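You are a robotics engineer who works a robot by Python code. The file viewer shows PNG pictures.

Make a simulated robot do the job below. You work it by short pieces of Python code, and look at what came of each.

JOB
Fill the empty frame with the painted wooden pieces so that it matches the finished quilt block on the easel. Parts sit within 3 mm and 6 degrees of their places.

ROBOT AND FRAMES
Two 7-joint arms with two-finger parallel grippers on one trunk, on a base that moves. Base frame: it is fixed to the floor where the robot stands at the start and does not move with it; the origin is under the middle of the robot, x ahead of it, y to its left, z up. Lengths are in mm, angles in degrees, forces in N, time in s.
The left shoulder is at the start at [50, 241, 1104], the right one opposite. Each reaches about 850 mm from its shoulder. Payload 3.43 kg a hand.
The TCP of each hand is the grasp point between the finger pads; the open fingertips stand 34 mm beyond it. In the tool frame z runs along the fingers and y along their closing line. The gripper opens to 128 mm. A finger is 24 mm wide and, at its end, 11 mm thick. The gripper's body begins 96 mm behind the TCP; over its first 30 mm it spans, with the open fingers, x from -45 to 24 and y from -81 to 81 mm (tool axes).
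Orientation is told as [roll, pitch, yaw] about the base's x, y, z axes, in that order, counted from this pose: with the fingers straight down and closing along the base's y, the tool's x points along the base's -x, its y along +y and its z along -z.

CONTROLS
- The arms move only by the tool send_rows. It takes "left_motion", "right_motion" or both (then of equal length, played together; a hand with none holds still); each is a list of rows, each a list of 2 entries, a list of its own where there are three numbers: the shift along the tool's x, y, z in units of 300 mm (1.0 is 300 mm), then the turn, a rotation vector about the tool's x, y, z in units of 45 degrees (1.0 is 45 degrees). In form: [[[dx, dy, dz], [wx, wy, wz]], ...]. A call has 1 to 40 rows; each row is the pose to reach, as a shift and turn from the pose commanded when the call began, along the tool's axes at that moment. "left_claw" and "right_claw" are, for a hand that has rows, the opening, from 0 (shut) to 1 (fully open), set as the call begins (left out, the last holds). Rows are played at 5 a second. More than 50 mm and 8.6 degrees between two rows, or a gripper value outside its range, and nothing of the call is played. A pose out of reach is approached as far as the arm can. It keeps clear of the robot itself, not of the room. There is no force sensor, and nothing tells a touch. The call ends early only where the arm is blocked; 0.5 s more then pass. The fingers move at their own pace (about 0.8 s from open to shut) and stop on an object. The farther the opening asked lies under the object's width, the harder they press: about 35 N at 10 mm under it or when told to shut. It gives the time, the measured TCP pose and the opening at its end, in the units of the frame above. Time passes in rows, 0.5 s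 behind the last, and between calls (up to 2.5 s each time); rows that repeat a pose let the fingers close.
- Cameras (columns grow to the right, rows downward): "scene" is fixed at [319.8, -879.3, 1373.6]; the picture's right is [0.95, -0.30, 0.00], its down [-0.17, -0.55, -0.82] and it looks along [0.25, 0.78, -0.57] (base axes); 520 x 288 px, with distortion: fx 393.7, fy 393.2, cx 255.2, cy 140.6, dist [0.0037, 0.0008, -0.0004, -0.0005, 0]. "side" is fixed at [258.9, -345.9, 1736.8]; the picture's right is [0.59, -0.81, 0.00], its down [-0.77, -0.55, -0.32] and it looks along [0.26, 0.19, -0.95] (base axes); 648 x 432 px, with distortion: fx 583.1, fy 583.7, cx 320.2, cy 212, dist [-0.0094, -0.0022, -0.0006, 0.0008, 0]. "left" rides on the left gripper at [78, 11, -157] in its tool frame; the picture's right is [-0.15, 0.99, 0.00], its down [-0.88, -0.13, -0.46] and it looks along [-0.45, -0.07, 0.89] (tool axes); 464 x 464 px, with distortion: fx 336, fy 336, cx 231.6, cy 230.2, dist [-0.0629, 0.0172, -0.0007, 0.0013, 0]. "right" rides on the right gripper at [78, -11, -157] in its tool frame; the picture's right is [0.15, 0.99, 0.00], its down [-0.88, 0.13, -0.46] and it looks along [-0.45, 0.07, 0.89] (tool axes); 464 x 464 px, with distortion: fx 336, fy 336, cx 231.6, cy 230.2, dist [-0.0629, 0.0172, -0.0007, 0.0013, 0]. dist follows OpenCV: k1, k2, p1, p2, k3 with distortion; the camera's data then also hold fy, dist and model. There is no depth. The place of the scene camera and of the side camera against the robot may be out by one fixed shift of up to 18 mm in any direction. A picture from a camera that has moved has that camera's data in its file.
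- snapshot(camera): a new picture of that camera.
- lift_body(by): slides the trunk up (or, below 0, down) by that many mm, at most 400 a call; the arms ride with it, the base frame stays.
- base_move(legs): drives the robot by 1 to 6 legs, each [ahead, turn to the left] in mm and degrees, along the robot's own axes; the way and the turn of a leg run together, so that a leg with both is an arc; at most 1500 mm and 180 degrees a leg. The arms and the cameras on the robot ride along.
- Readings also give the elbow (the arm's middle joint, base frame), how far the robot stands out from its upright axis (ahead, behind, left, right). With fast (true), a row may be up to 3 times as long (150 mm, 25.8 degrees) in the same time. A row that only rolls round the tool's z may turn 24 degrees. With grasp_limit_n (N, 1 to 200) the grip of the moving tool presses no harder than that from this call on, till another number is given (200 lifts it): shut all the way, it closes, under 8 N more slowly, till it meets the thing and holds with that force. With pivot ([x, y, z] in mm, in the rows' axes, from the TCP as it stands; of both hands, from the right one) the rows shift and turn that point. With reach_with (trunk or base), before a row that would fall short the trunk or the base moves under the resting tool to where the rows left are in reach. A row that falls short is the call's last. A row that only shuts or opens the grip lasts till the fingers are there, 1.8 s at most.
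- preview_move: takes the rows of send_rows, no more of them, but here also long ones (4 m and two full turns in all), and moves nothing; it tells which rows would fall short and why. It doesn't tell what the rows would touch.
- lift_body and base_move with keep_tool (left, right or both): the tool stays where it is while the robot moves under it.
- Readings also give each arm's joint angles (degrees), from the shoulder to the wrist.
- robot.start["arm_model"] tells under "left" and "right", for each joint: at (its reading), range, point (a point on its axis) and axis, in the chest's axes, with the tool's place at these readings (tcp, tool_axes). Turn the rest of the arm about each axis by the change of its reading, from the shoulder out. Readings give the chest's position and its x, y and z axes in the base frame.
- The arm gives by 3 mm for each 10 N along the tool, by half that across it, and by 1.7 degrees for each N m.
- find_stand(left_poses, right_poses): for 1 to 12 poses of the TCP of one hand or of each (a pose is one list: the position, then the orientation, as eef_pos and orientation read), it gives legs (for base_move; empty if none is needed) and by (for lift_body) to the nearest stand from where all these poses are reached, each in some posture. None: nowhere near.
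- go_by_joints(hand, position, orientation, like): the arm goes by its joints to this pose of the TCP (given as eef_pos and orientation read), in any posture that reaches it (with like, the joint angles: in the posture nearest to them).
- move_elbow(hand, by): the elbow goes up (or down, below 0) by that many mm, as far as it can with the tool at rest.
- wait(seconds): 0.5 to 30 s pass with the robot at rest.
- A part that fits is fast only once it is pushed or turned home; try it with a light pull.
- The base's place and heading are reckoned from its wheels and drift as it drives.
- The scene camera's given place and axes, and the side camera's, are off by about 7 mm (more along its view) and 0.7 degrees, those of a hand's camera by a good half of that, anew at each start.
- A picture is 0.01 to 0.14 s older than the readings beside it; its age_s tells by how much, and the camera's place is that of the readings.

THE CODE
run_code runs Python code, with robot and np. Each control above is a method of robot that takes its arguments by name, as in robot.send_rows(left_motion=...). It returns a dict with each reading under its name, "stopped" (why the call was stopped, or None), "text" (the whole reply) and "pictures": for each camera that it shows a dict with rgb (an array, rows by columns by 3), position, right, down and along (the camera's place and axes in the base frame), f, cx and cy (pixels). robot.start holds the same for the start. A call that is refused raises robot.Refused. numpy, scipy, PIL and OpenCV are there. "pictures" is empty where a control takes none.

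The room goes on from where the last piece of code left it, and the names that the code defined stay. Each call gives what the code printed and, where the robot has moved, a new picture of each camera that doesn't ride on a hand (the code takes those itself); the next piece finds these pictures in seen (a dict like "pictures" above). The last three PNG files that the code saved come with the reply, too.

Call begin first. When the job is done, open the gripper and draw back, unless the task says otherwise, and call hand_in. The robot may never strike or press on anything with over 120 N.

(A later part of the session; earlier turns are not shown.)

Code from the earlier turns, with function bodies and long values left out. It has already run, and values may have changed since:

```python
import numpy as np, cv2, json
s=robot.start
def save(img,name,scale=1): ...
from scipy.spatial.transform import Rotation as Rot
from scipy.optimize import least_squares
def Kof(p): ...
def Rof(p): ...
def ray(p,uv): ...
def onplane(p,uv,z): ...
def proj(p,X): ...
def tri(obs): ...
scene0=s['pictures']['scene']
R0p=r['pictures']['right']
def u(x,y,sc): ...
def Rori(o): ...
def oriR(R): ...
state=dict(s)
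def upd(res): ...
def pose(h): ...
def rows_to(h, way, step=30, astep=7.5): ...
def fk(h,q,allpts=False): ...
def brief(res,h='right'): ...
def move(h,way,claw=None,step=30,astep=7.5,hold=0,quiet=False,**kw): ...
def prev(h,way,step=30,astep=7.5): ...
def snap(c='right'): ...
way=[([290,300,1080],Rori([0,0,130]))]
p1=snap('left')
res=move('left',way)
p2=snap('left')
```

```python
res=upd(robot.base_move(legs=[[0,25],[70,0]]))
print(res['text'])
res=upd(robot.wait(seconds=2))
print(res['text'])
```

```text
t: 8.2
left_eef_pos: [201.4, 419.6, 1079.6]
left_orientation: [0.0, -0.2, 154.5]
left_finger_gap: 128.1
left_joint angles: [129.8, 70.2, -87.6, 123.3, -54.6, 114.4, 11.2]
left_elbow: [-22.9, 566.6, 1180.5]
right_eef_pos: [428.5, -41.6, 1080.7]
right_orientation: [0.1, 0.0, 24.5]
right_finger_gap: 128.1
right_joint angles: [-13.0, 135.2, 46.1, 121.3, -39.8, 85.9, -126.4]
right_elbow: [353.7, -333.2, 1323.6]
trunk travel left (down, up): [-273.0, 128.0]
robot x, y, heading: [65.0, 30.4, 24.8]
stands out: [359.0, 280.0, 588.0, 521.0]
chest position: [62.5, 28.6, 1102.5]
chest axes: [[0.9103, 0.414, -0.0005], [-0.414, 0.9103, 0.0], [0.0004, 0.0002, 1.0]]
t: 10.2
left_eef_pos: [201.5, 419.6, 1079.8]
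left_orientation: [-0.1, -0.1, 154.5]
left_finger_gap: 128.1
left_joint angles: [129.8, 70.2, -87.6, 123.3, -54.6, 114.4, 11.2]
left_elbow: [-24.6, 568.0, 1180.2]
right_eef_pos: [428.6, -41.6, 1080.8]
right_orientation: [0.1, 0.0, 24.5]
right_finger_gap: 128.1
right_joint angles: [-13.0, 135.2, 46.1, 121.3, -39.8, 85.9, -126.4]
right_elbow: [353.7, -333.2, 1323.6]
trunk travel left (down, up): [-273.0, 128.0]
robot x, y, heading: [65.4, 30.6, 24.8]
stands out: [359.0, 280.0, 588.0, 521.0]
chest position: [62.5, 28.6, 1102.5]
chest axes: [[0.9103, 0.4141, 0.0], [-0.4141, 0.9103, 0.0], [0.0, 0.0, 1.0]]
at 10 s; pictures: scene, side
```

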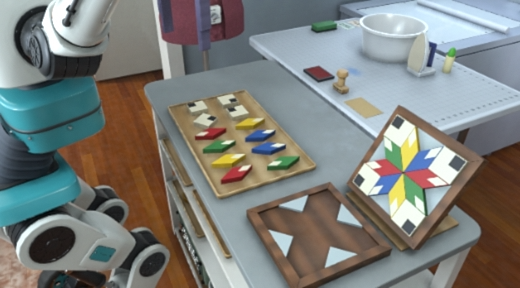

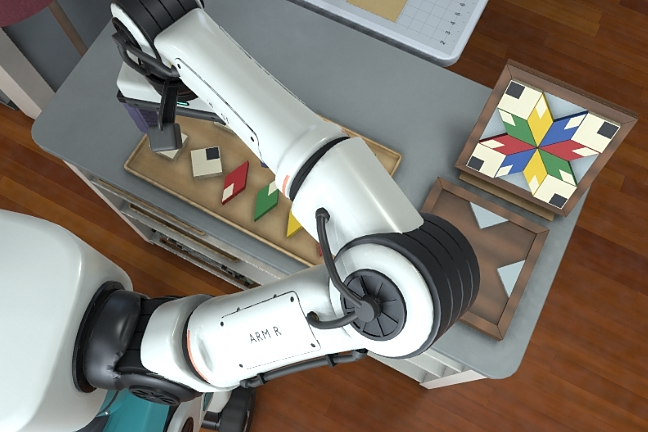

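```python
import pickle
views=[]
def view(tag=''):
    p=snap('right'); p=dict(p); p['tcp'],p['Rt']=pose('right'); p['tag']=tag; p['q']=list(state['right_joint angles']); p['gap']=state['right_finger_gap']
    views.append(p); return p
def go(pos,yaw,roll=0,pitch=0,**kw):
    R=Rori([roll,pitch,yaw])
    p0,R0=pose('right'); y0=curyaw()
    n=max(1,int(np.ceil(abs(yaw-y0)/60)))
    way=[(p0+(np.array(pos)-p0)*i/n,Rori([roll*i/n,pitch*i/n,y0+(yaw-y0)*i/n])) for i in range(1,n+1)]
    return move('right',way,**kw)
def curyaw():
    y=state['right_orientation'][2]
    # working range -300..60
    return y-360 if y>60 else y
def sheet(ps,name,cols=3,crop=320,sc=1):
    ims=[p['rgb'][:crop] for p in ps]
    while len(ims)%cols: ims.append(np.zeros_like(ims[0]))
    save(np.vstack([np.hstack(ims[i:i+cols]) for i in range(0,len(ims),cols)]),name,sc)
res=go([560,-20,980],0,hold=2);print(res['text']);view('tray')
res=go([540,-30,930],-45,hold=2);view('tray')
res=go([520,-30,930],-90,hold=2);view('tray')
sheet(views,'v.png')
```

```text
t 11.9 right [559.6, -17.2, 979.9] [-0.1, 0.0, -0.5] gap 128.1 q [-39.2, 137.5, 44.1, 105.5, -57.1, 76.3, -111.1] elb [436.8, -283.3, 1279.4] chest [62.1, 28.7, 1102.2]  
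t: 11.9
left_eef_pos: [201.2, 419.7, 1080.0]
left_orientation: [-0.1, -0.1, 154.5]
left_finger_gap: 128.1
left_joint angles: [129.8, 70.1, -87.6, 123.2, -54.6, 114.4, 11.2]
left_elbow: [-23.9, 564.7, 1183.1]
right_eef_pos: [559.6, -17.2, 979.9]
right_orientation: [-0.1, 0.0, -0.5]
right_finger_gap: 128.1
right_joint angles: [-39.2, 137.5, 44.1, 105.5, -57.1, 76.3, -111.1]
right_elbow: [436.8, -283.3, 1279.4]
right joints allow a turn about the tool's z of: [290.0, -60.0]
trunk travel left (down, up): [-273.0, 128.0]
robot x, y, heading: [65.4, 30.6, 24.8]
stands out: [483.0, 280.0, 589.0, 514.0]
chest position: [62.1, 28.7, 1102.2]
chest axes: [[0.9103, 0.414, 0.0003], [-0.414, 0.9103, -0.0003], [-0.0004, 0.0001, 1.0]]
t 13.6 right [540.4, -32.5, 932.2] [0.0, -0.2, -44.9] gap 128.1 q [-38.1, 136.3, 36.6, 114.3, -61.1, 67.1, -63.4] elb [437.1, -293.1, 1274.3] chest [62.6, 28.6, 1102.2]  
t 15.5 right [520.7, -29.5, 927.9] [-0.2, 0.1, -89.9] gap 128.1 q [-37.7, 135.8, 37.5, 118.0, -61.7, 66.6, -14.9] elb [430.7, -295.2, 1277.7] chest [62.6, 28.6, 1102.5]
at 16 s; pictures: scene, side, v.png
```

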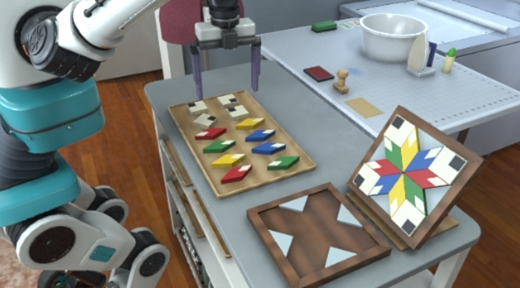

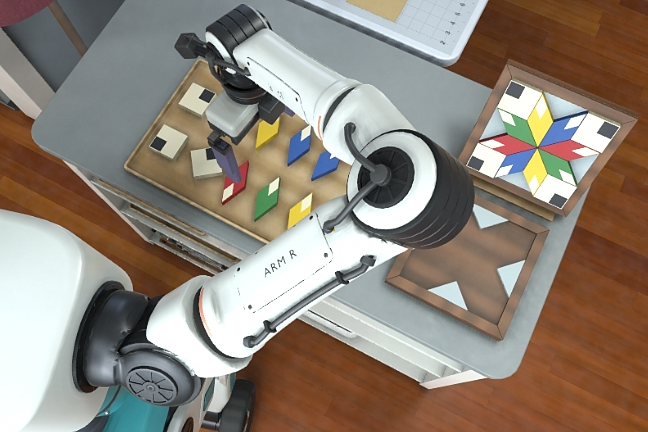

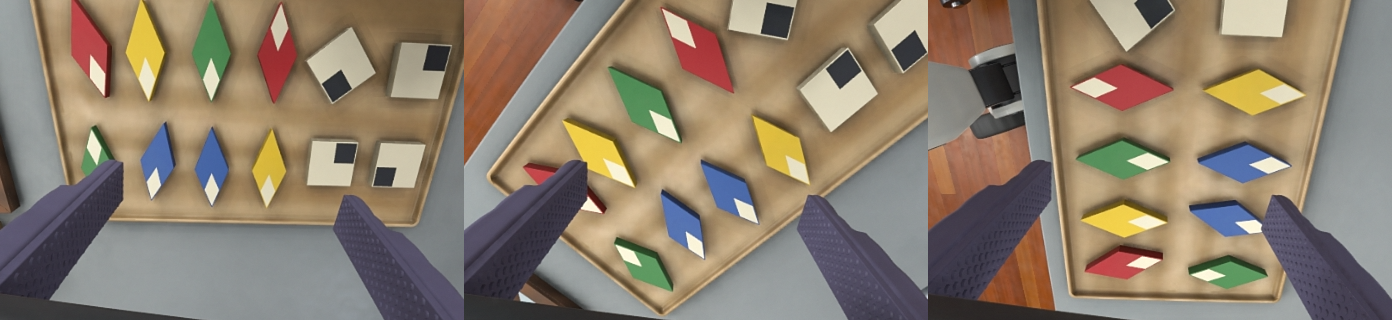

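```python
for pos,yaw in [([520,-20,900],-135),([500,-40,900],-180),([520,-40,900],-225),([530,-20,900],-270),([510,60,880],-180),([520,-100,870],-150)]:
    res=go(pos,yaw,hold=2);view('tray')
sheet(views[3:],'v.png')
```

```text
t 17.5 right [520.2, -22.0, 900.4] [-0.1, 0.2, -134.9] gap 128.1 q [-41.9, 137.2, 37.6, 118.4, -65.3, 62.8, 33.0] elb [445.3, -285.0, 1265.3] chest [62.2, 29.7, 1101.1]  
t 19.4 right [499.6, -38.3, 902.1] [0.1, -0.1, -179.9] gap 128.1 q [-37.1, 135.6, 33.5, 124.1, -65.5, 61.4, 79.4] elb [435.3, -299.2, 1275.7] chest [63.2, 30.1, 1102.5]  
t 21.3 right [520.5, -38.8, 898.6] [0.0, 0.3, 135.0] gap 128.1 q [-39.4, 135.2, 33.7, 120.2, -66.0, 62.0, 121.4] elb [438.7, -295.7, 1271.1] chest [62.3, 28.0, 1102.6]  
t 23.2 right [529.3, -21.9, 901.5] [0.3, -0.4, 90.2] gap 128.1 q [-40.2, 139.7, 33.7, 116.5, -61.9, 60.0, 164.4] elb [444.7, -274.4, 1278.4] chest [63.1, 28.9, 1101.9]  
t 26.2 right [510.3, 59.6, 878.0] [0.4, 0.4, 179.8] gap 128.1 q [-58.5, 146.9, 53.8, 110.5, -70.1, 66.3, 89.5] elb [488.3, -216.5, 1227.5] chest [63.4, 30.0, 1100.9]  
t 28.0 right [521.7, -100.7, 869.6] [-0.6, 0.0, -150.0] gap 128.1 q [-45.5, 114.9, 38.9, 124.3, -80.1, 72.4, 44.0] elb [426.8, -374.6, 1189.2] chest [63.2, 29.2, 1102.1]
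at 28 s; pictures: scene, side, v.png
```

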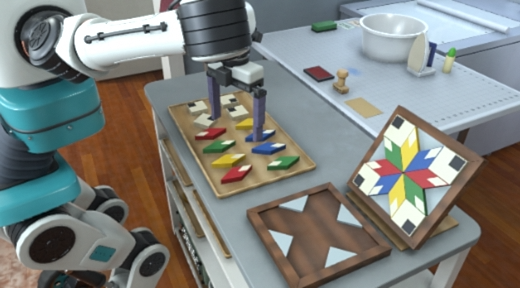

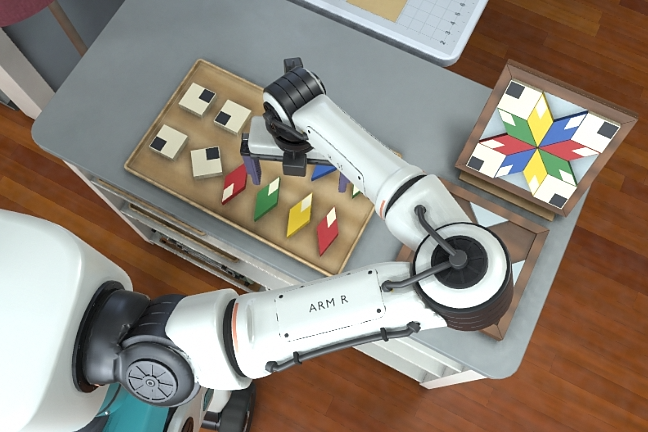

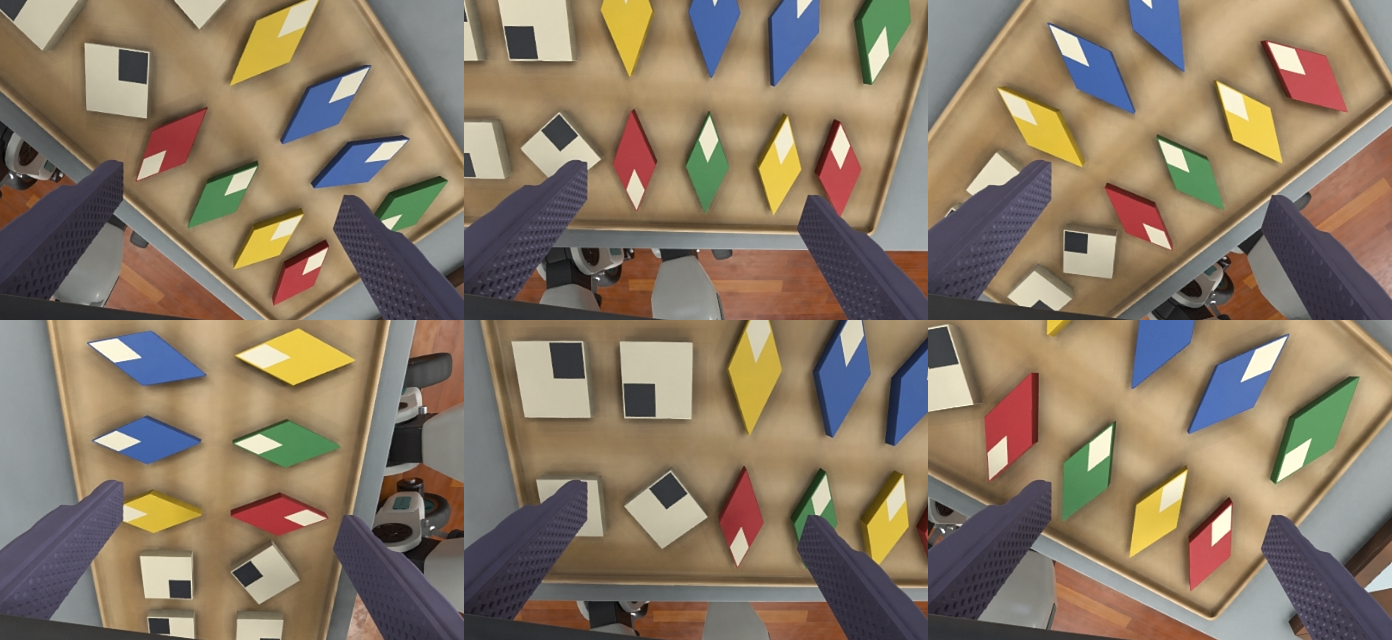

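```python
p=views[0]
init={'R1':((91,61),(98,78)),'Y1':((145,50),(148,78)),'G1':((211,50),(211,78)),'R2':((278,50),(279,28)),'S1':((341,65),(336,85)),'S2':((419,70),(435,58)),
'G2':((96,160),(94,146)),'B1':((158,160),(154,183)),'B2':((211,165),(212,187)),'Y2':((269,166),(269,189)),'S3':((333,163),(345,153)),'S4':((398,164),(384,177))}
Z0=760
P0={k:onplane(p,v,Z0) for k,v in init.items()}
def blobs(p):
    im=p['rgb'].astype(np.float32); hsv=cv2.cvtColor(p['rgb'],cv2.COLOR_RGB2HSV)
    out=[]
    for kind,m in (('w',(im[...,2]>135)&(hsv[...,1]<60)&(im[...,0]>im[...,2]+5)),('k',(im.max(2)<75)&(hsv[...,1]<90))):
        m=cv2.morphologyEx(m.astype(np.uint8),cv2.MORPH_OPEN,np.ones((2,2),np.uint8)) if False else m.astype(np.uint8)
        n,lab,st,c=cv2.connectedComponentsWithStats(m,connectivity=4)
        for i in range(1,n):
            x,y,w,h,a=st[i]
            if 80<a<1500 and x>1 and y>1 and x+w<462: out.append((kind,c[i],a))
    return out
obs=[]
for vi,p in enumerate(views):
    for kind,c,a in blobs(p):
        X=onplane(p,c,Z0)[0]
        k=min((k for k in P0 if (k[0]=='S')==(kind=='k')),key=lambda k:np.linalg.norm(P0[k][1]-X))
        d=np.linalg.norm(P0[k][1]-X)
        rr=np.linalg.norm(X-p['position']); dd=ray(p,c)[0]; ca=dd@Rof(p)[2]
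        area=a*(rr/336)**2*ca**3/abs(dd[2])
        if d<22: obs.append((vi,k,c,area))
for k in P0: print(k,[(vi,int(a)) for vi,kk,c,a in obs if kk==k])
save(views[8]['rgb'][:320],'v.png',3)
```

```text
R1 [(0, 308), (1, 172), (2, 319), (3, 316), (4, 316), (5, 314), (8, 340)]
Y1 [(0, 270), (1, 285), (2, 290), (3, 279), (4, 285), (5, 294), (6, 282), (7, 270), (8, 296)]
G1 [(0, 350), (1, 365), (2, 374), (3, 361), (4, 364), (5, 367), (6, 357), (7, 342), (8, 365)]
R2 [(0, 291), (1, 302), (2, 310), (3, 313), (4, 319), (5, 315), (6, 307), (7, 324), (8, 305)]
S1 [(0, 467), (1, 465), (3, 470), (4, 464), (5, 482), (6, 484), (7, 497)]
S2 [(0, 459)]
G2 [(0, 359), (1, 379), (2, 378), (3, 151), (4, 336), (8, 358)]
B1 [(0, 314), (1, 317), (2, 273), (3, 298), (6, 277), (8, 290)]
B2 [(0, 312), (1, 315), (2, 304), (3, 292), (5, 284), (6, 293)]
Y2 [(0, 267), (1, 271), (2, 275), (5, 264), (6, 170)]
S3 [(0, 464), (1, 457), (4, 441), (6, 457), (7, 487)]
S4 [(0, 457), (7, 469)]
at 28 s; pictures: v.png
```

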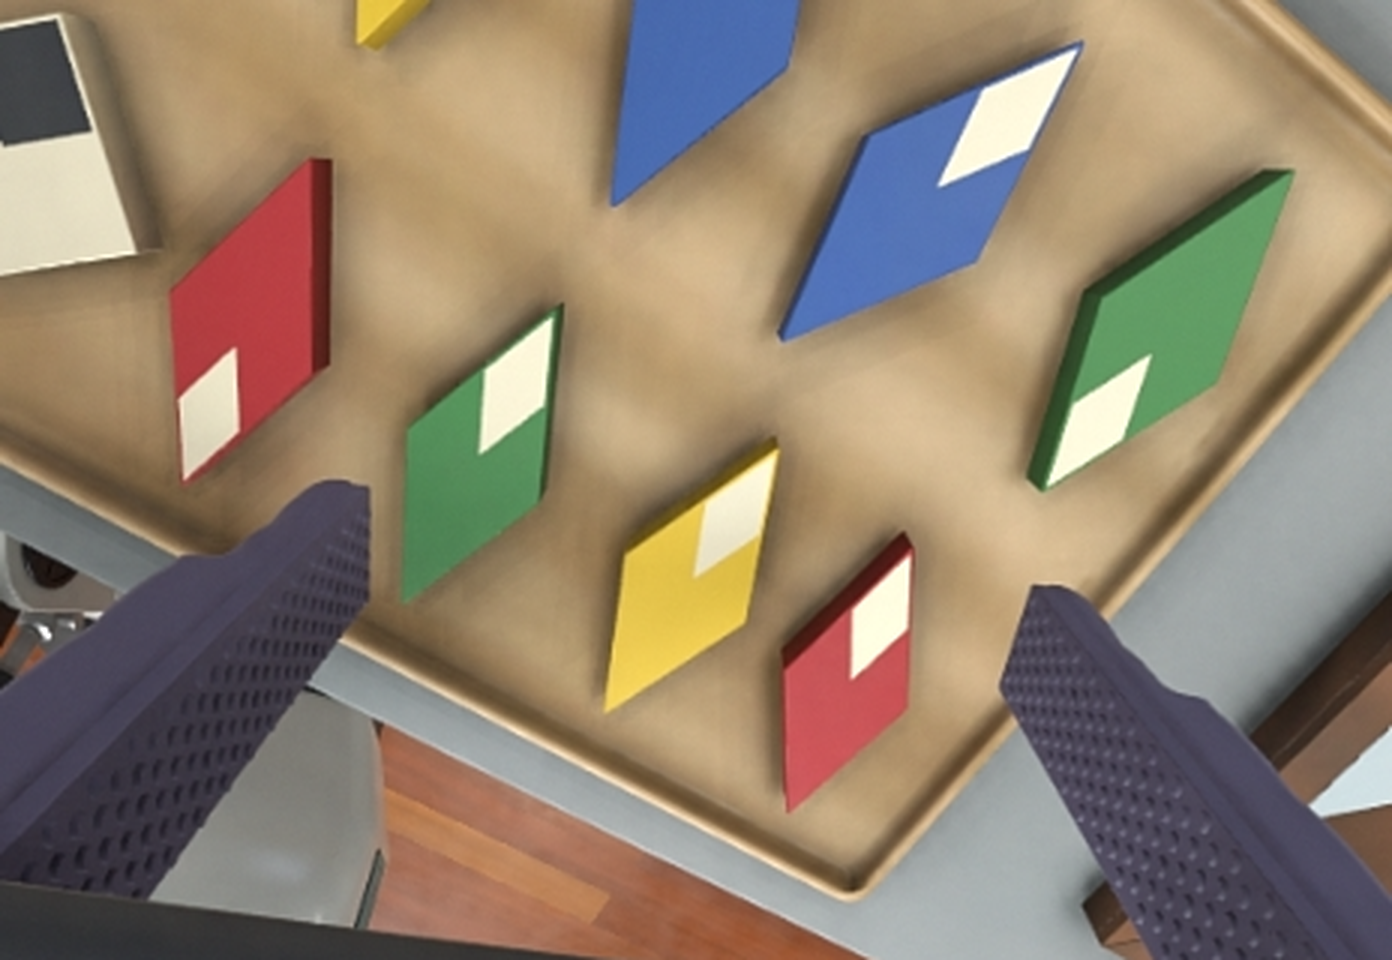

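```python
med={k:np.median([a for vi,kk,c,a in obs if kk==k]) for k in P0}
ob=[o for o in obs if abs(o[3]/med[o[1]]-1)<0.08]
def corr(p,d,e=None):
    # d: rotvec(deg), shift (mm) in the camera's axes; e: per-view error in the same form
    R=Rof(p); q=dict(p)
    dd=np.array(d,float)+(0 if e is None else np.array(e))
    R2=Rot.from_rotvec(np.radians(dd[:3])).as_matrix().T@R
    q['position']=np.array(p['position'])+R.T@dd[3:6]; q['right'],q['down'],q['along']=R2
    return q
keys=list(P0)
def resid(x,free=False):
    d=x[:6];z=x[6];X=x[7:7+24].reshape(-1,2);r=[]
    E=x[31:].reshape(-1,6) if free else None
    cams=[corr(p,d,E[i] if free else None) for i,p in enumerate(views)]
    for vi,k,c,a in ob: r+=list(proj(cams[vi],[*X[keys.index(k)],z])[0]-c)
    if free: r+=list((E/np.array([.1,.1,.1,.4,.4,.4])*0.2).ravel())
    return np.array(r)
x0=np.r_[np.zeros(6),Z0,np.array([P0[k][1][:2] for k in keys]).ravel()]
sol=least_squares(resid,x0);print(sol.x[:7],np.std(sol.fun))
for vi in range(len(views)):
    rr=sol.fun.reshape(-1,2)[[i for i,o in enumerate(ob) if o[0]==vi]];print(vi,rr.mean(0),rr.std(0))
sol2=least_squares(lambda x:resid(x,True),np.r_[sol.x,np.zeros(6*len(views))]);print(sol2.x[:7],np.std(sol2.fun[:2*len(ob)]));print(sol2.x[31:].reshape(-1,6))
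print(np.sqrt(np.diag(np.linalg.inv(sol2.jac.T@sol2.jac)))[:7]*0.2)
for p in views: print(p['Rt'].T@(p['position']-p['tcp']),Rot.from_matrix(Rof(p)@p['Rt']).as_rotvec(degrees=True))
```

```text
[  0.09   0.08  -0.12  -0.67  29.69 -42.89 813.97] 0.6348878895592069
0 [ 0.1  -0.62] [0.21 0.34]
1 [0.36 0.77] [0.37 0.26]
2 [-0.75 -0.32] [0.46 0.38]
3 [0.53 0.48] [0.16 0.29]
4 [ 0.19 -1.18] [0.27 0.17]
5 [0.64 0.16] [0.2  0.52]
6 [-0.36  0.7 ] [0.35 0.48]
7 [-0.59  0.02] [0.34 0.3 ]
8 [-0.23  0.26] [0.38 0.24]
[ -0.51  -0.    -0.17  -0.22  26.6  -43.83 814.55] 0.154501174618498
[[ 0.17  0.04  0.02 -0.01 -0.36  0.54]
 [-0.04  0.07 -0.01  0.27  0.15  0.29]
 [ 0.06 -0.05 -0.12 -0.34 -0.19 -0.49]
 [-0.08  0.05  0.03  0.21 -0.02  0.07]
 [ 0.11 -0.03  0.1   0.14 -0.38 -0.25]
 [-0.05  0.05  0.03  0.26  0.19 -0.51]
 [-0.09 -0.04 -0.04 -0.22  0.38 -0.63]
 [-0.02 -0.07 -0.   -0.21  0.04  0.44]
 [-0.05 -0.02  0.   -0.09  0.18  0.54]]
[ 0.07  0.16  0.29  0.48 17.32 34.11 37.79]
[  75.99  -13.24 -157.78] [ 22.31  19.31 -79.81]
[  76.84  -13.3  -155.17] [ 22.27  19.25 -79.91]
[  76.69  -11.52 -157.53] [ 22.42  19.27 -79.93]
[  77.01  -12.37 -157.51] [ 22.32  19.04 -79.96]
[  75.34  -10.29 -156.85] [ 22.4   19.21 -79.94]
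[  79.17   -9.76 -156.39] [ 22.37  19.3  -79.87]
[  79.36   -9.91 -155.01] [ 22.21  19.34 -80.13]
[  79.06  -10.87 -157.83] [ 22.5   19.43 -79.97]
[  76.04  -11.56 -157.39] [ 22.36  19.31 -79.84]
at 28 s; pictures: none, as the robot has not moved
```

```python
Rt0=Rori(s['right_orientation']);print(Rt0.T@(R0p['position']-np.array(s['right_eef_pos'])),Rot.from_matrix(Rof(R0p)@Rt0).as_rotvec(degrees=True))
res=go([520,-50,900],-120)
for i in range(3):
    r_=robot.snapshot(camera='right');print(r_.keys(),r_['pictures']['right']['position'])
for i in range(8):
    res=upd(robot.wait(seconds=0.5));p=snap();pp,RR=pose('right');print(res['t'],res['right_eef_pos'],res['right_orientation'],res['chest position'],res['robot x, y, heading'],RR.T@(p['position']-pp),Rot.from_matrix(Rof(p)@RR).as_rotvec(degrees=True))
```

```text
[  78.42  -12.79 -156.62] [ 22.35  19.28 -80.02]
t 29.4 right [517.6, -47.6, 899.3] [0.5, -0.3, -119.7] gap 128.1 q [-48.3, 126.3, 47.0, 121.2, -73.5, 72.8, 20.0] elb [450.3, -327.2, 1222.1] chest [62.9, 29.3, 1101.0]  
dict_keys(['stopped', 'text', 'taken', 'pictures']) [ 545.4   26.5 1056.1]
dict_keys(['stopped', 'text', 'taken', 'pictures']) [ 545.4   26.5 1056.1]
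dict_keys(['stopped', 'text', 'taken', 'pictures']) [ 545.4   26.5 1056.1]
29.9 [517.5, -47.7, 899.2] [0.4, -0.2, -119.8] [62.8, 29.4, 1101.0] [65.4, 30.6, 24.8] [  77.41  -11.28 -157.25] [ 22.43  19.33 -79.94]
30.4 [517.6, -47.7, 899.2] [0.4, -0.2, -119.8] [62.8, 29.4, 1101.0] [65.4, 30.6, 24.8] [  76.51  -10.65 -156.35] [ 22.37  19.3  -80.  ]
30.9 [517.6, -47.8, 899.2] [0.4, -0.2, -119.8] [62.8, 29.4, 1101.0] [65.4, 30.6, 24.8] [  76.64  -10.62 -156.35] [ 22.37  19.3  -80.  ]
31.4 [517.6, -47.8, 899.2] [0.4, -0.2, -119.8] [62.8, 29.4, 1101.0] [65.4, 30.6, 24.8] [  76.59  -10.7  -156.25] [ 22.37  19.3  -79.99]
31.9 [517.6, -47.7, 899.2] [0.4, -0.2, -119.8] [62.8, 29.4, 1101.0] [65.4, 30.6, 24.8] [  76.51  -10.66 -156.25] [ 22.38  19.3  -79.99]
32.4 [517.6, -47.7, 899.2] [0.4, -0.2, -119.8] [62.8, 29.4, 1101.0] [65.4, 30.6, 24.8] [  76.51  -10.66 -156.25] [ 22.38  19.31 -79.99]
32.9 [517.6, -47.7, 899.2] [0.4, -0.2, -119.8] [62.8, 29.4, 1101.0] [65.4, 30.6, 24.8] [  76.51  -10.66 -156.25] [ 22.38  19.3  -79.99]
33.4 [517.6, -47.7, 899.2] [0.4, -0.2, -119.8] [62.8, 29.4, 1101.0] [65.4, 30.6, 24.8] [  76.51  -10.66 -156.25] [ 22.38  19.3  -79.99]
at 33 s; pictures: scene, side
```

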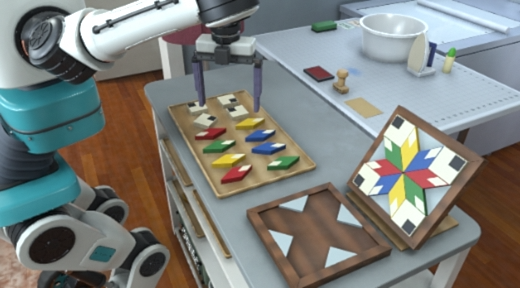

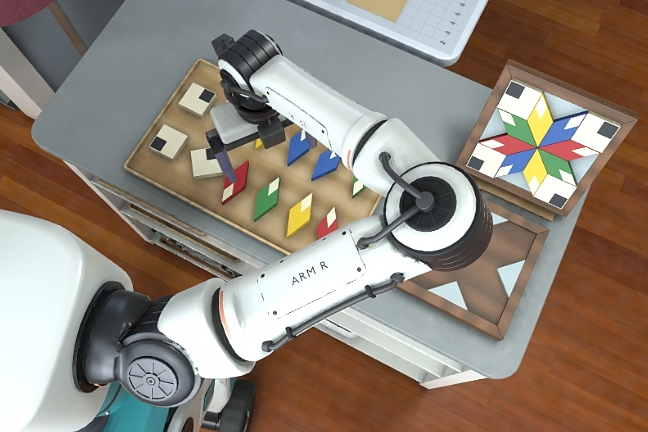

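```python
CMD={'p':np.array([520,-50,900.]),'R':Rori([0,0,-120])}
CMD['p'],CMD['R']=pose('right')
log=[]
def rows_from(p0,R0,way,step=30,astep=7.5):
    rows=[];pa,Ra=p0,R0
    for pb,Rb in way:
        pb=np.array(pb,float)
        rv=Rot.from_matrix(Ra.T@Rb).as_rotvec()
        n=max(1,int(np.ceil(np.linalg.norm(pb-pa)/step-1e-9)),int(np.ceil(np.degrees(np.linalg.norm(rv))/astep-1e-9)))
        for i in range(1,n+1):
            p=pa+(pb-pa)*i/n;R=Ra@Rot.from_rotvec(rv*i/n).as_matrix()
            rows.append([[float(v) for v in R0.T@(p-p0)/300],[float(v) for v in np.degrees(Rot.from_matrix(R0.T@R).as_rotvec())/45]])
        pa,Ra=pb,Rb
    return rows
def mv(way,claw=None,step=30,astep=7.5,hold=1,quiet=False,**kw):
    rows=rows_from(CMD['p'],CMD['R'],way,step,astep); rows=rows+[rows[-1]]*hold
    assert len(rows)<=40,len(rows)
    a={'right_motion':rows}
    if claw is not None: a['right_claw']=float(claw)
    res=upd(robot.send_rows(**a,**kw))
    CMD['p'],CMD['R']=np.array(way[-1][0],float),way[-1][1]
    pm,Rm=pose('right'); dr=Rot.from_matrix(Rm@CMD['R'].T).as_rotvec(degrees=True)
    log.append((CMD['p'].copy(),CMD['R'].copy(),pm,Rm,res['t']))
    if not quiet or res['stopped']: print('t',res['t'],'cmd',CMD['p'],'yaw %.1f'%cyaw(),'err',pm-CMD['p'],dr,'gap',res['right_finger_gap'],'q',res['right_joint angles'],'STOP '+str(res['stopped']) if res['stopped'] else '')
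    if res['stopped']:
        print(res['text']); raise RuntimeError('stopped')
    return res
def cyaw():
    y=oriR(CMD['R'])[2]
    return y-360 if y>50 else y
def go(pos,yaw=None,roll=0,pitch=0,**kw):
    p0=CMD['p']; y0=cyaw(); o=oriR(CMD['R'])
    if yaw is None: yaw=y0
    n=max(1,int(np.ceil(abs(yaw-y0)/60)))
    way=[(p0+(np.array(pos)-p0)*i/n,Rori([o[0]+(roll-o[0])*i/n,o[1]+(pitch-o[1])*i/n,y0+(yaw-y0)*i/n])) for i in range(1,n+1)]
    return mv(way,**kw)
def view(tag=''):
    p=dict(snap('right')); p['tcp'],p['Rt']=pose('right'); p['tag']=tag; p['q']=list(state['right_joint angles']); p['gap']=state['right_finger_gap']
    p['cp']=CMD['p'].copy();p['cR']=CMD['R'].copy()
    views.append(p); return p
n0=len(views)
for pos,yaw,ro,pi in [([520,-50,890],-120,0,0),([520,-20,890],-90,0,-20),([520,-60,890],-90,0,20),([520,-40,890],-90,20,0),([520,-40,890],-90,-20,0),([520,-40,880],-170,0,20),([540,-40,880],-30,0,20),([540,-40,880],-30,0,0)]:
    go(pos,yaw,ro,pi,hold=3);view('tray')
sheet(views[n0:],'v.png',cols=4)
```

```text
t 34.3 cmd [520. -50. 890.] yaw -120.0 err [-0.1 -1.2  0.1] [ 0.1   0.17 -0.3 ] gap 128.1 q [-49.1, 125.3, 46.1, 121.0, -74.4, 71.5, 19.7] 
t 36.0 cmd [520. -20. 890.] yaw -90.0 err [ 0.7 -0.9  0.3] [ 0.1   0.28 -0.3 ] gap 128.1 q [-58.3, 146.9, 52.2, 108.6, -70.0, 85.0, -3.0] 
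t 37.9 cmd [520. -60. 890.] yaw -90.0 err [ 0.6  0.1 -0.2] [ 0.   -0.28  0.1 ] gap 128.1 q [-45.1, 103.3, 42.6, 126.0, -76.7, 63.2, -23.0] 
t 39.4 cmd [520. -40. 890.] yaw -90.0 err [ 2.1 -0.3 -0.8] [ 0.1  0.2 -0.2] gap 128.1 q [-46.6, 129.2, 43.8, 135.8, -99.1, 68.8, 14.5] 
t 41.3 cmd [520. -40. 890.] yaw -90.0 err [0.9 0.6 1.3] [ 0.   0.2 -0.3] gap 128.1 q [-57.0, 131.8, 46.9, 102.0, -52.5, 78.6, -28.3] 
t 44.4 cmd [520. -40. 880.] yaw -170.0 err [ 0.5 -0.1  0.7] [ 0.09  0.02 -0.07] gap 128.1 q [-36.8, 134.5, 29.5, 137.2, -100.0, 54.6, 96.7] 
t 49.3 cmd [540. -40. 880.] yaw -30.0 err [ 0.6 -0.7  0.5] [ 0.07  0.31 -0.17] gap 128.1 q [-54.0, 127.0, 41.1, 102.4, -50.6, 69.4, -96.4] 
t 50.6 cmd [540. -40. 880.] yaw -30.0 err [ 0.3 -1.2  0.3] [ 0.19  0.12 -0.2 ] gap 128.1 q [-44.7, 134.1, 35.2, 116.2, -68.5, 61.8, -75.4]
at 51 s; pictures: scene, side, v.png
```

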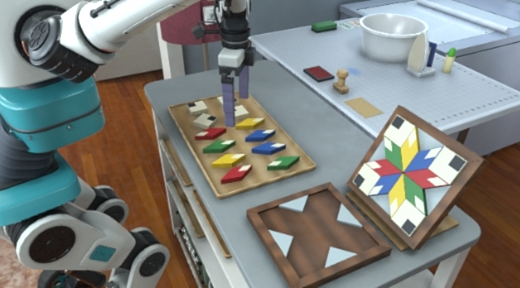

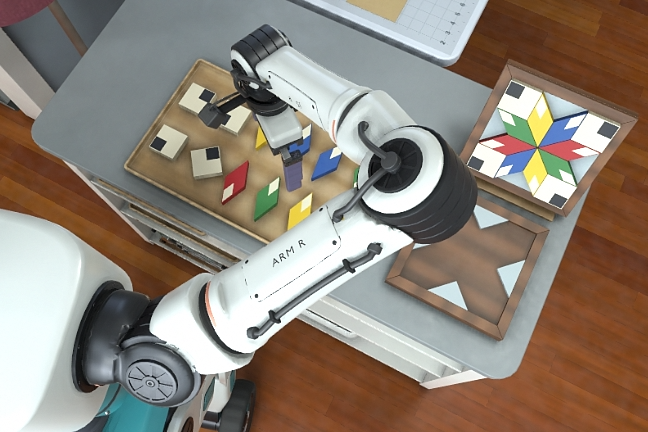

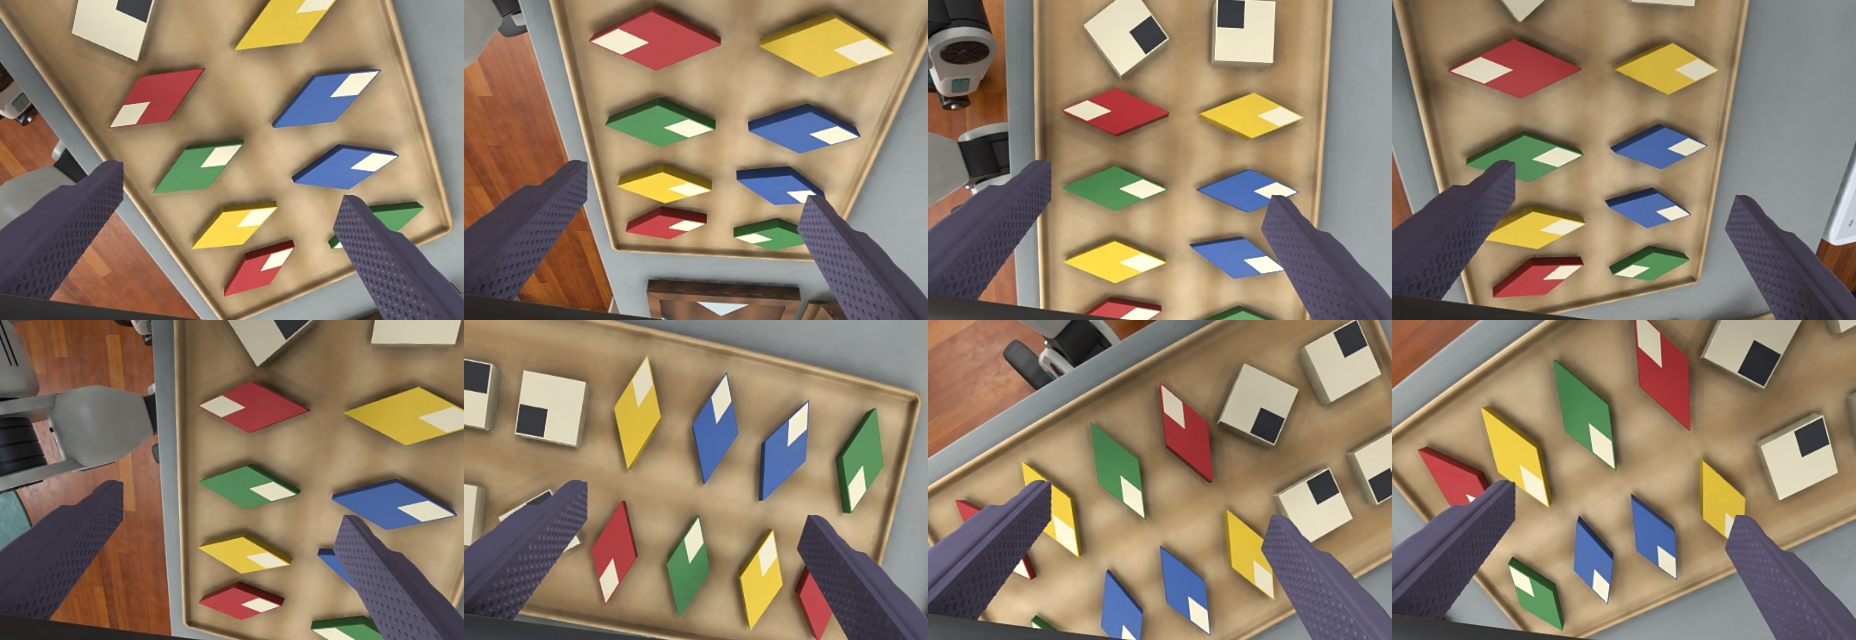

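```python
obs=[]
for vi,p in enumerate(views):
    for kind,c,a in blobs(p):
        X=onplane(p,c,763)[0]
        k=min((k for k in P0 if (k[0]=='S')==(kind=='k')),key=lambda k:np.linalg.norm(P0[k][1]-X))
        d=np.linalg.norm(P0[k][1]-X)
        rr=np.linalg.norm(X-p['position']); dd=ray(p,c)[0]; ca=dd@Rof(p)[2]
        area=a*(rr/336)**2*ca**3/abs(dd[2])
        if d<15: obs.append((vi,k,c,area))
med={k:np.median([a for vi,kk,c,a in obs if kk==k]) for k in P0}
ob=[o for o in obs if abs(o[3]/med[o[1]]-1)<0.07];print(len(ob))
sol=least_squares(resid,x0);print(sol.x[:7],np.std(sol.fun))
sol2=least_squares(lambda x:resid(x,True),np.r_[sol.x,np.zeros(6*len(views))]);print(sol2.x[:7],np.std(sol2.fun[:2*len(ob)]));E=sol2.x[31:].reshape(-1,6);print(E.std(0))
print(np.sqrt(np.diag(np.linalg.inv(sol2.jac.T@sol2.jac)))[:7]*0.2)
for i,p in enumerate(views):
    c=corr(p,sol2.x[:6],E[i])
    if 'cp' in p:
        print(i,'rep-in-cmd',p['cR'].T@(p['position']-p['cp']),'BA-in-cmd',p['cR'].T@(c['position']-p['cp']),Rot.from_matrix(Rof(c)@p['cR']).as_rotvec(degrees=True),'BA-in-meas',p['Rt'].T@(c['position']-p['tcp']),Rot.from_matrix(Rof(c)@p['Rt']).as_rotvec(degrees=True))
print(np.mean([p['Rt'].T@(p['position']-p['tcp']) for p in views],0))
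```

```text
115
[ -0.03   0.28  -0.37  -1.32   3.81   6.79 759.46] 0.7135697262250476
[ -0.46   0.09  -0.32  -0.5    1.57   6.2  759.57] 0.12462394843125067
[0.09 0.07 0.05 0.22 0.26 0.42]
[0.05 0.09 0.16 0.32 0.43 0.92 0.83]
9 rep-in-cmd [  76.52   -9.66 -158.1 ] BA-in-cmd [  72.25   -9.65 -152.95] [ 22.4   19.78 -79.84] BA-in-meas [  73.29  -11.08 -152.81] [ 22.61  19.57 -79.6 ]
10 rep-in-cmd [  74.56  -10.   -157.71] BA-in-cmd [  70.55  -10.17 -152.75] [ 22.33  19.75 -79.63] BA-in-meas [  71.73  -12.08 -152.57] [ 22.73  19.53 -79.51]
11 rep-in-cmd [  74.97  -11.4  -158.31] BA-in-cmd [  70.74  -11.49 -152.72] [ 22.73  19.37 -79.63] BA-in-meas [  70.75  -11.24 -152.98] [ 22.52  19.57 -79.77]
12 rep-in-cmd [  77.3   -10.3  -155.61] BA-in-cmd [  72.87   -9.99 -151.06] [ 22.69  19.89 -79.69] BA-in-meas [  73.2   -12.5  -152.46] [ 22.9   19.73 -79.51]
13 rep-in-cmd [  77.1   -10.56 -157.38] BA-in-cmd [  72.93  -10.68 -152.82] [ 22.38  19.78 -79.65] BA-in-meas [  72.55  -11.97 -151.12] [ 22.66  19.66 -79.41]
14 rep-in-cmd [  77.96  -10.42 -156.26] BA-in-cmd [  73.77   -9.91 -152.09] [ 22.71  19.65 -79.64] BA-in-meas [  73.07  -10.39 -151.58] [ 22.77  19.58 -79.56]
15 rep-in-cmd [  76.23  -11.9  -157.95] BA-in-cmd [  71.77  -11.91 -153.06] [ 22.35  19.53 -79.78] BA-in-meas [  73.17  -11.92 -151.9 ] [ 22.61  19.71 -79.55]
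16 rep-in-cmd [  76.97  -13.49 -158.1 ] BA-in-cmd [  72.32  -13.12 -152.7 ] [ 22.68  19.39 -79.82] BA-in-meas [  73.67  -12.22 -152.17] [ 22.76  19.57 -79.57]
[  77.14  -11.6  -156.96]
at 51 s; pictures: none, as the robot has not moved
```

```python
DCAM=sol2.x[:6].copy()
def cam(p): return corr(p,DCAM)
n0=len(views)
go([560,-200,930],-70)
for pos,yaw in [([590,-390,930],-70),([590,-400,880],-90),([580,-400,880],-135),([570,-400,880],-180),([580,-400,880],-225),([590,-390,880],-270)]:
    res=go(pos,yaw,hold=3);view('frame');print(res['right_elbow'])
sheet(views[n0:],'v.png',cols=3)
```

```text
t 52.5 cmd [ 560. -200.  930.] yaw -70.0 err [ 0.8 -1.4  1.3] [0.03 0.22 0.1 ] gap 128.1 q [-9.4, 106.8, 11.1, 115.4, -74.3, 84.3, -57.9] 
t 54.6 cmd [ 590. -390.  930.] yaw -70.0 err [-4.1  1.8  0.3] [0.12 0.26 0.1 ] gap 128.1 q [29.3, 111.9, -37.7, 94.7, -71.3, 82.5, -94.4] 
[295.4, -453.2, 1200.6]
t 55.9 cmd [ 590. -400.  880.] yaw -90.0 err [-1.8  0.  -0.7] [ 0.1  0.1 -0.5] gap 128.1 q [26.9, 110.5, -44.2, 93.9, -72.0, 73.9, -75.9] 
[301.2, -452.5, 1192.3]
t 57.8 cmd [ 580. -400.  880.] yaw -135.0 err [-0.5 -2.4  0.8] [ 0.   0.  -0.1] gap 128.1 q [23.1, 114.3, -44.3, 96.1, -68.4, 70.0, -32.0] 
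[301.5, -446.3, 1211.6]
t 59.7 cmd [ 570. -400.  880.] yaw -180.0 err [ 0.1  0.5 -0.2] [ 0.2  0.1 -0. ] gap 128.1 q [18.6, 118.7, -45.0, 98.3, -63.7, 64.9, 11.1] 
[299.0, -435.9, 1235.4]
t 61.6 cmd [ 580. -400.  880.] yaw -225.0 err [-0.3 -1.1  0.1] [-0.07  0.21 -0.2 ] gap 128.1 q [10.7, 120.2, -41.1, 96.0, -59.6, 62.3, 54.0] 
[312.3, -425.7, 1248.7]
t 63.5 cmd [ 590. -390.  880.] yaw -270.0 err [ 0.6 -2.9 -0.4] [ 0.1  0.3 -0.1] gap 128.1 q [0.6, 123.9, -36.9, 94.7, -52.1, 58.0, 96.0] 
[332.4, -402.2, 1262.0]
at 64 s; pictures: scene, side, v.png
```

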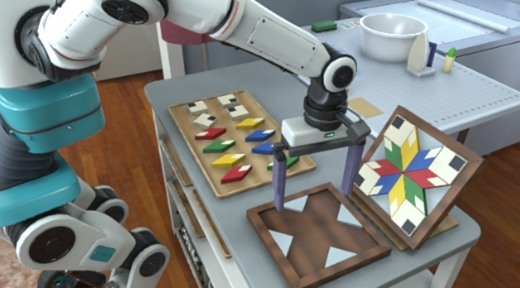

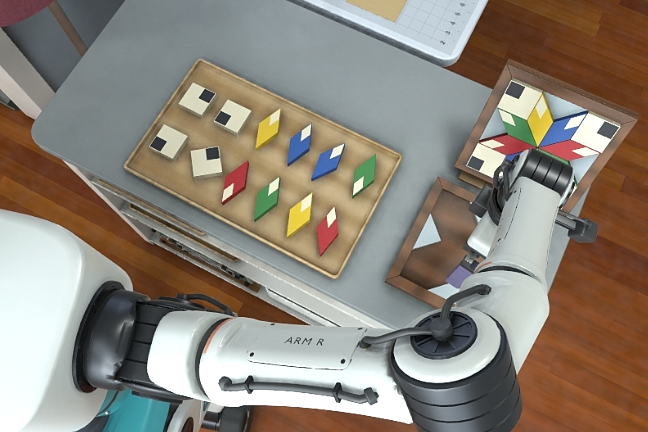

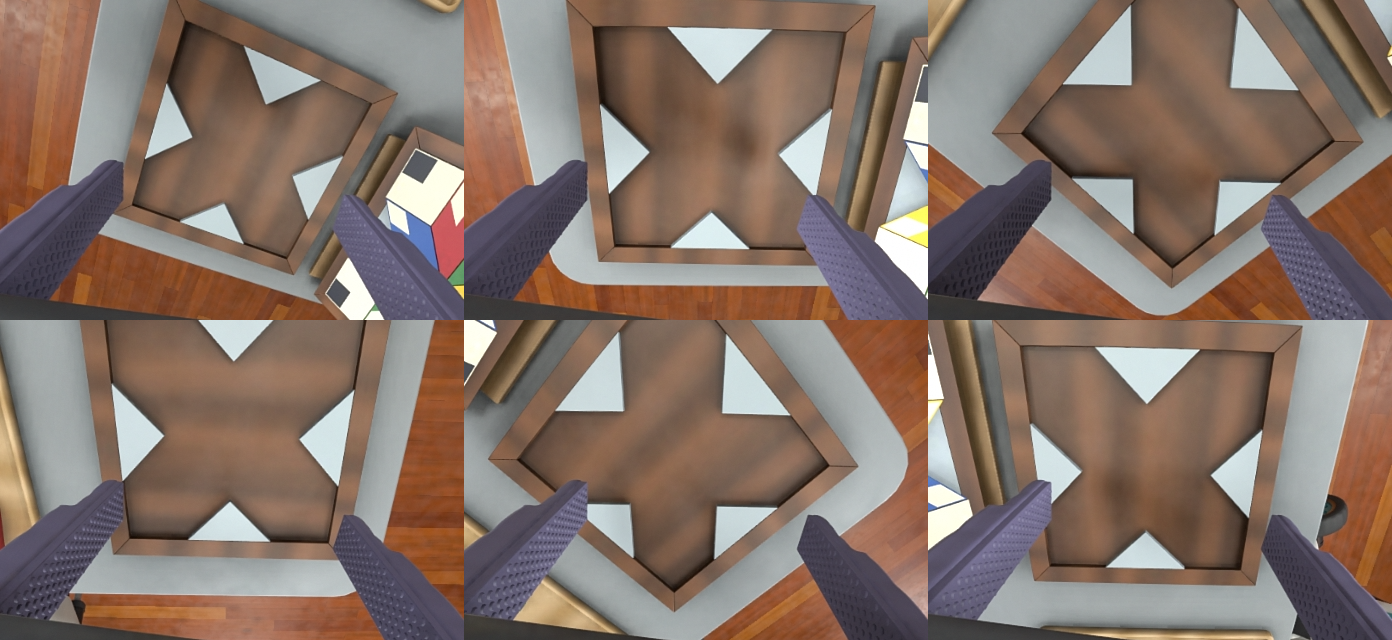

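```python
print(n0,len(views))
save(views[n0+1]['rgb'][0:300,80:464],'a.png',4)
save(views[n0+2]['rgb'][0:300,50:450],'b.png',4)
save(views[n0+5]['rgb'][0:300,0:400],'c.png',4)
```

```text
17 23
at 64 s; pictures: a.png, b.png, c.png
```

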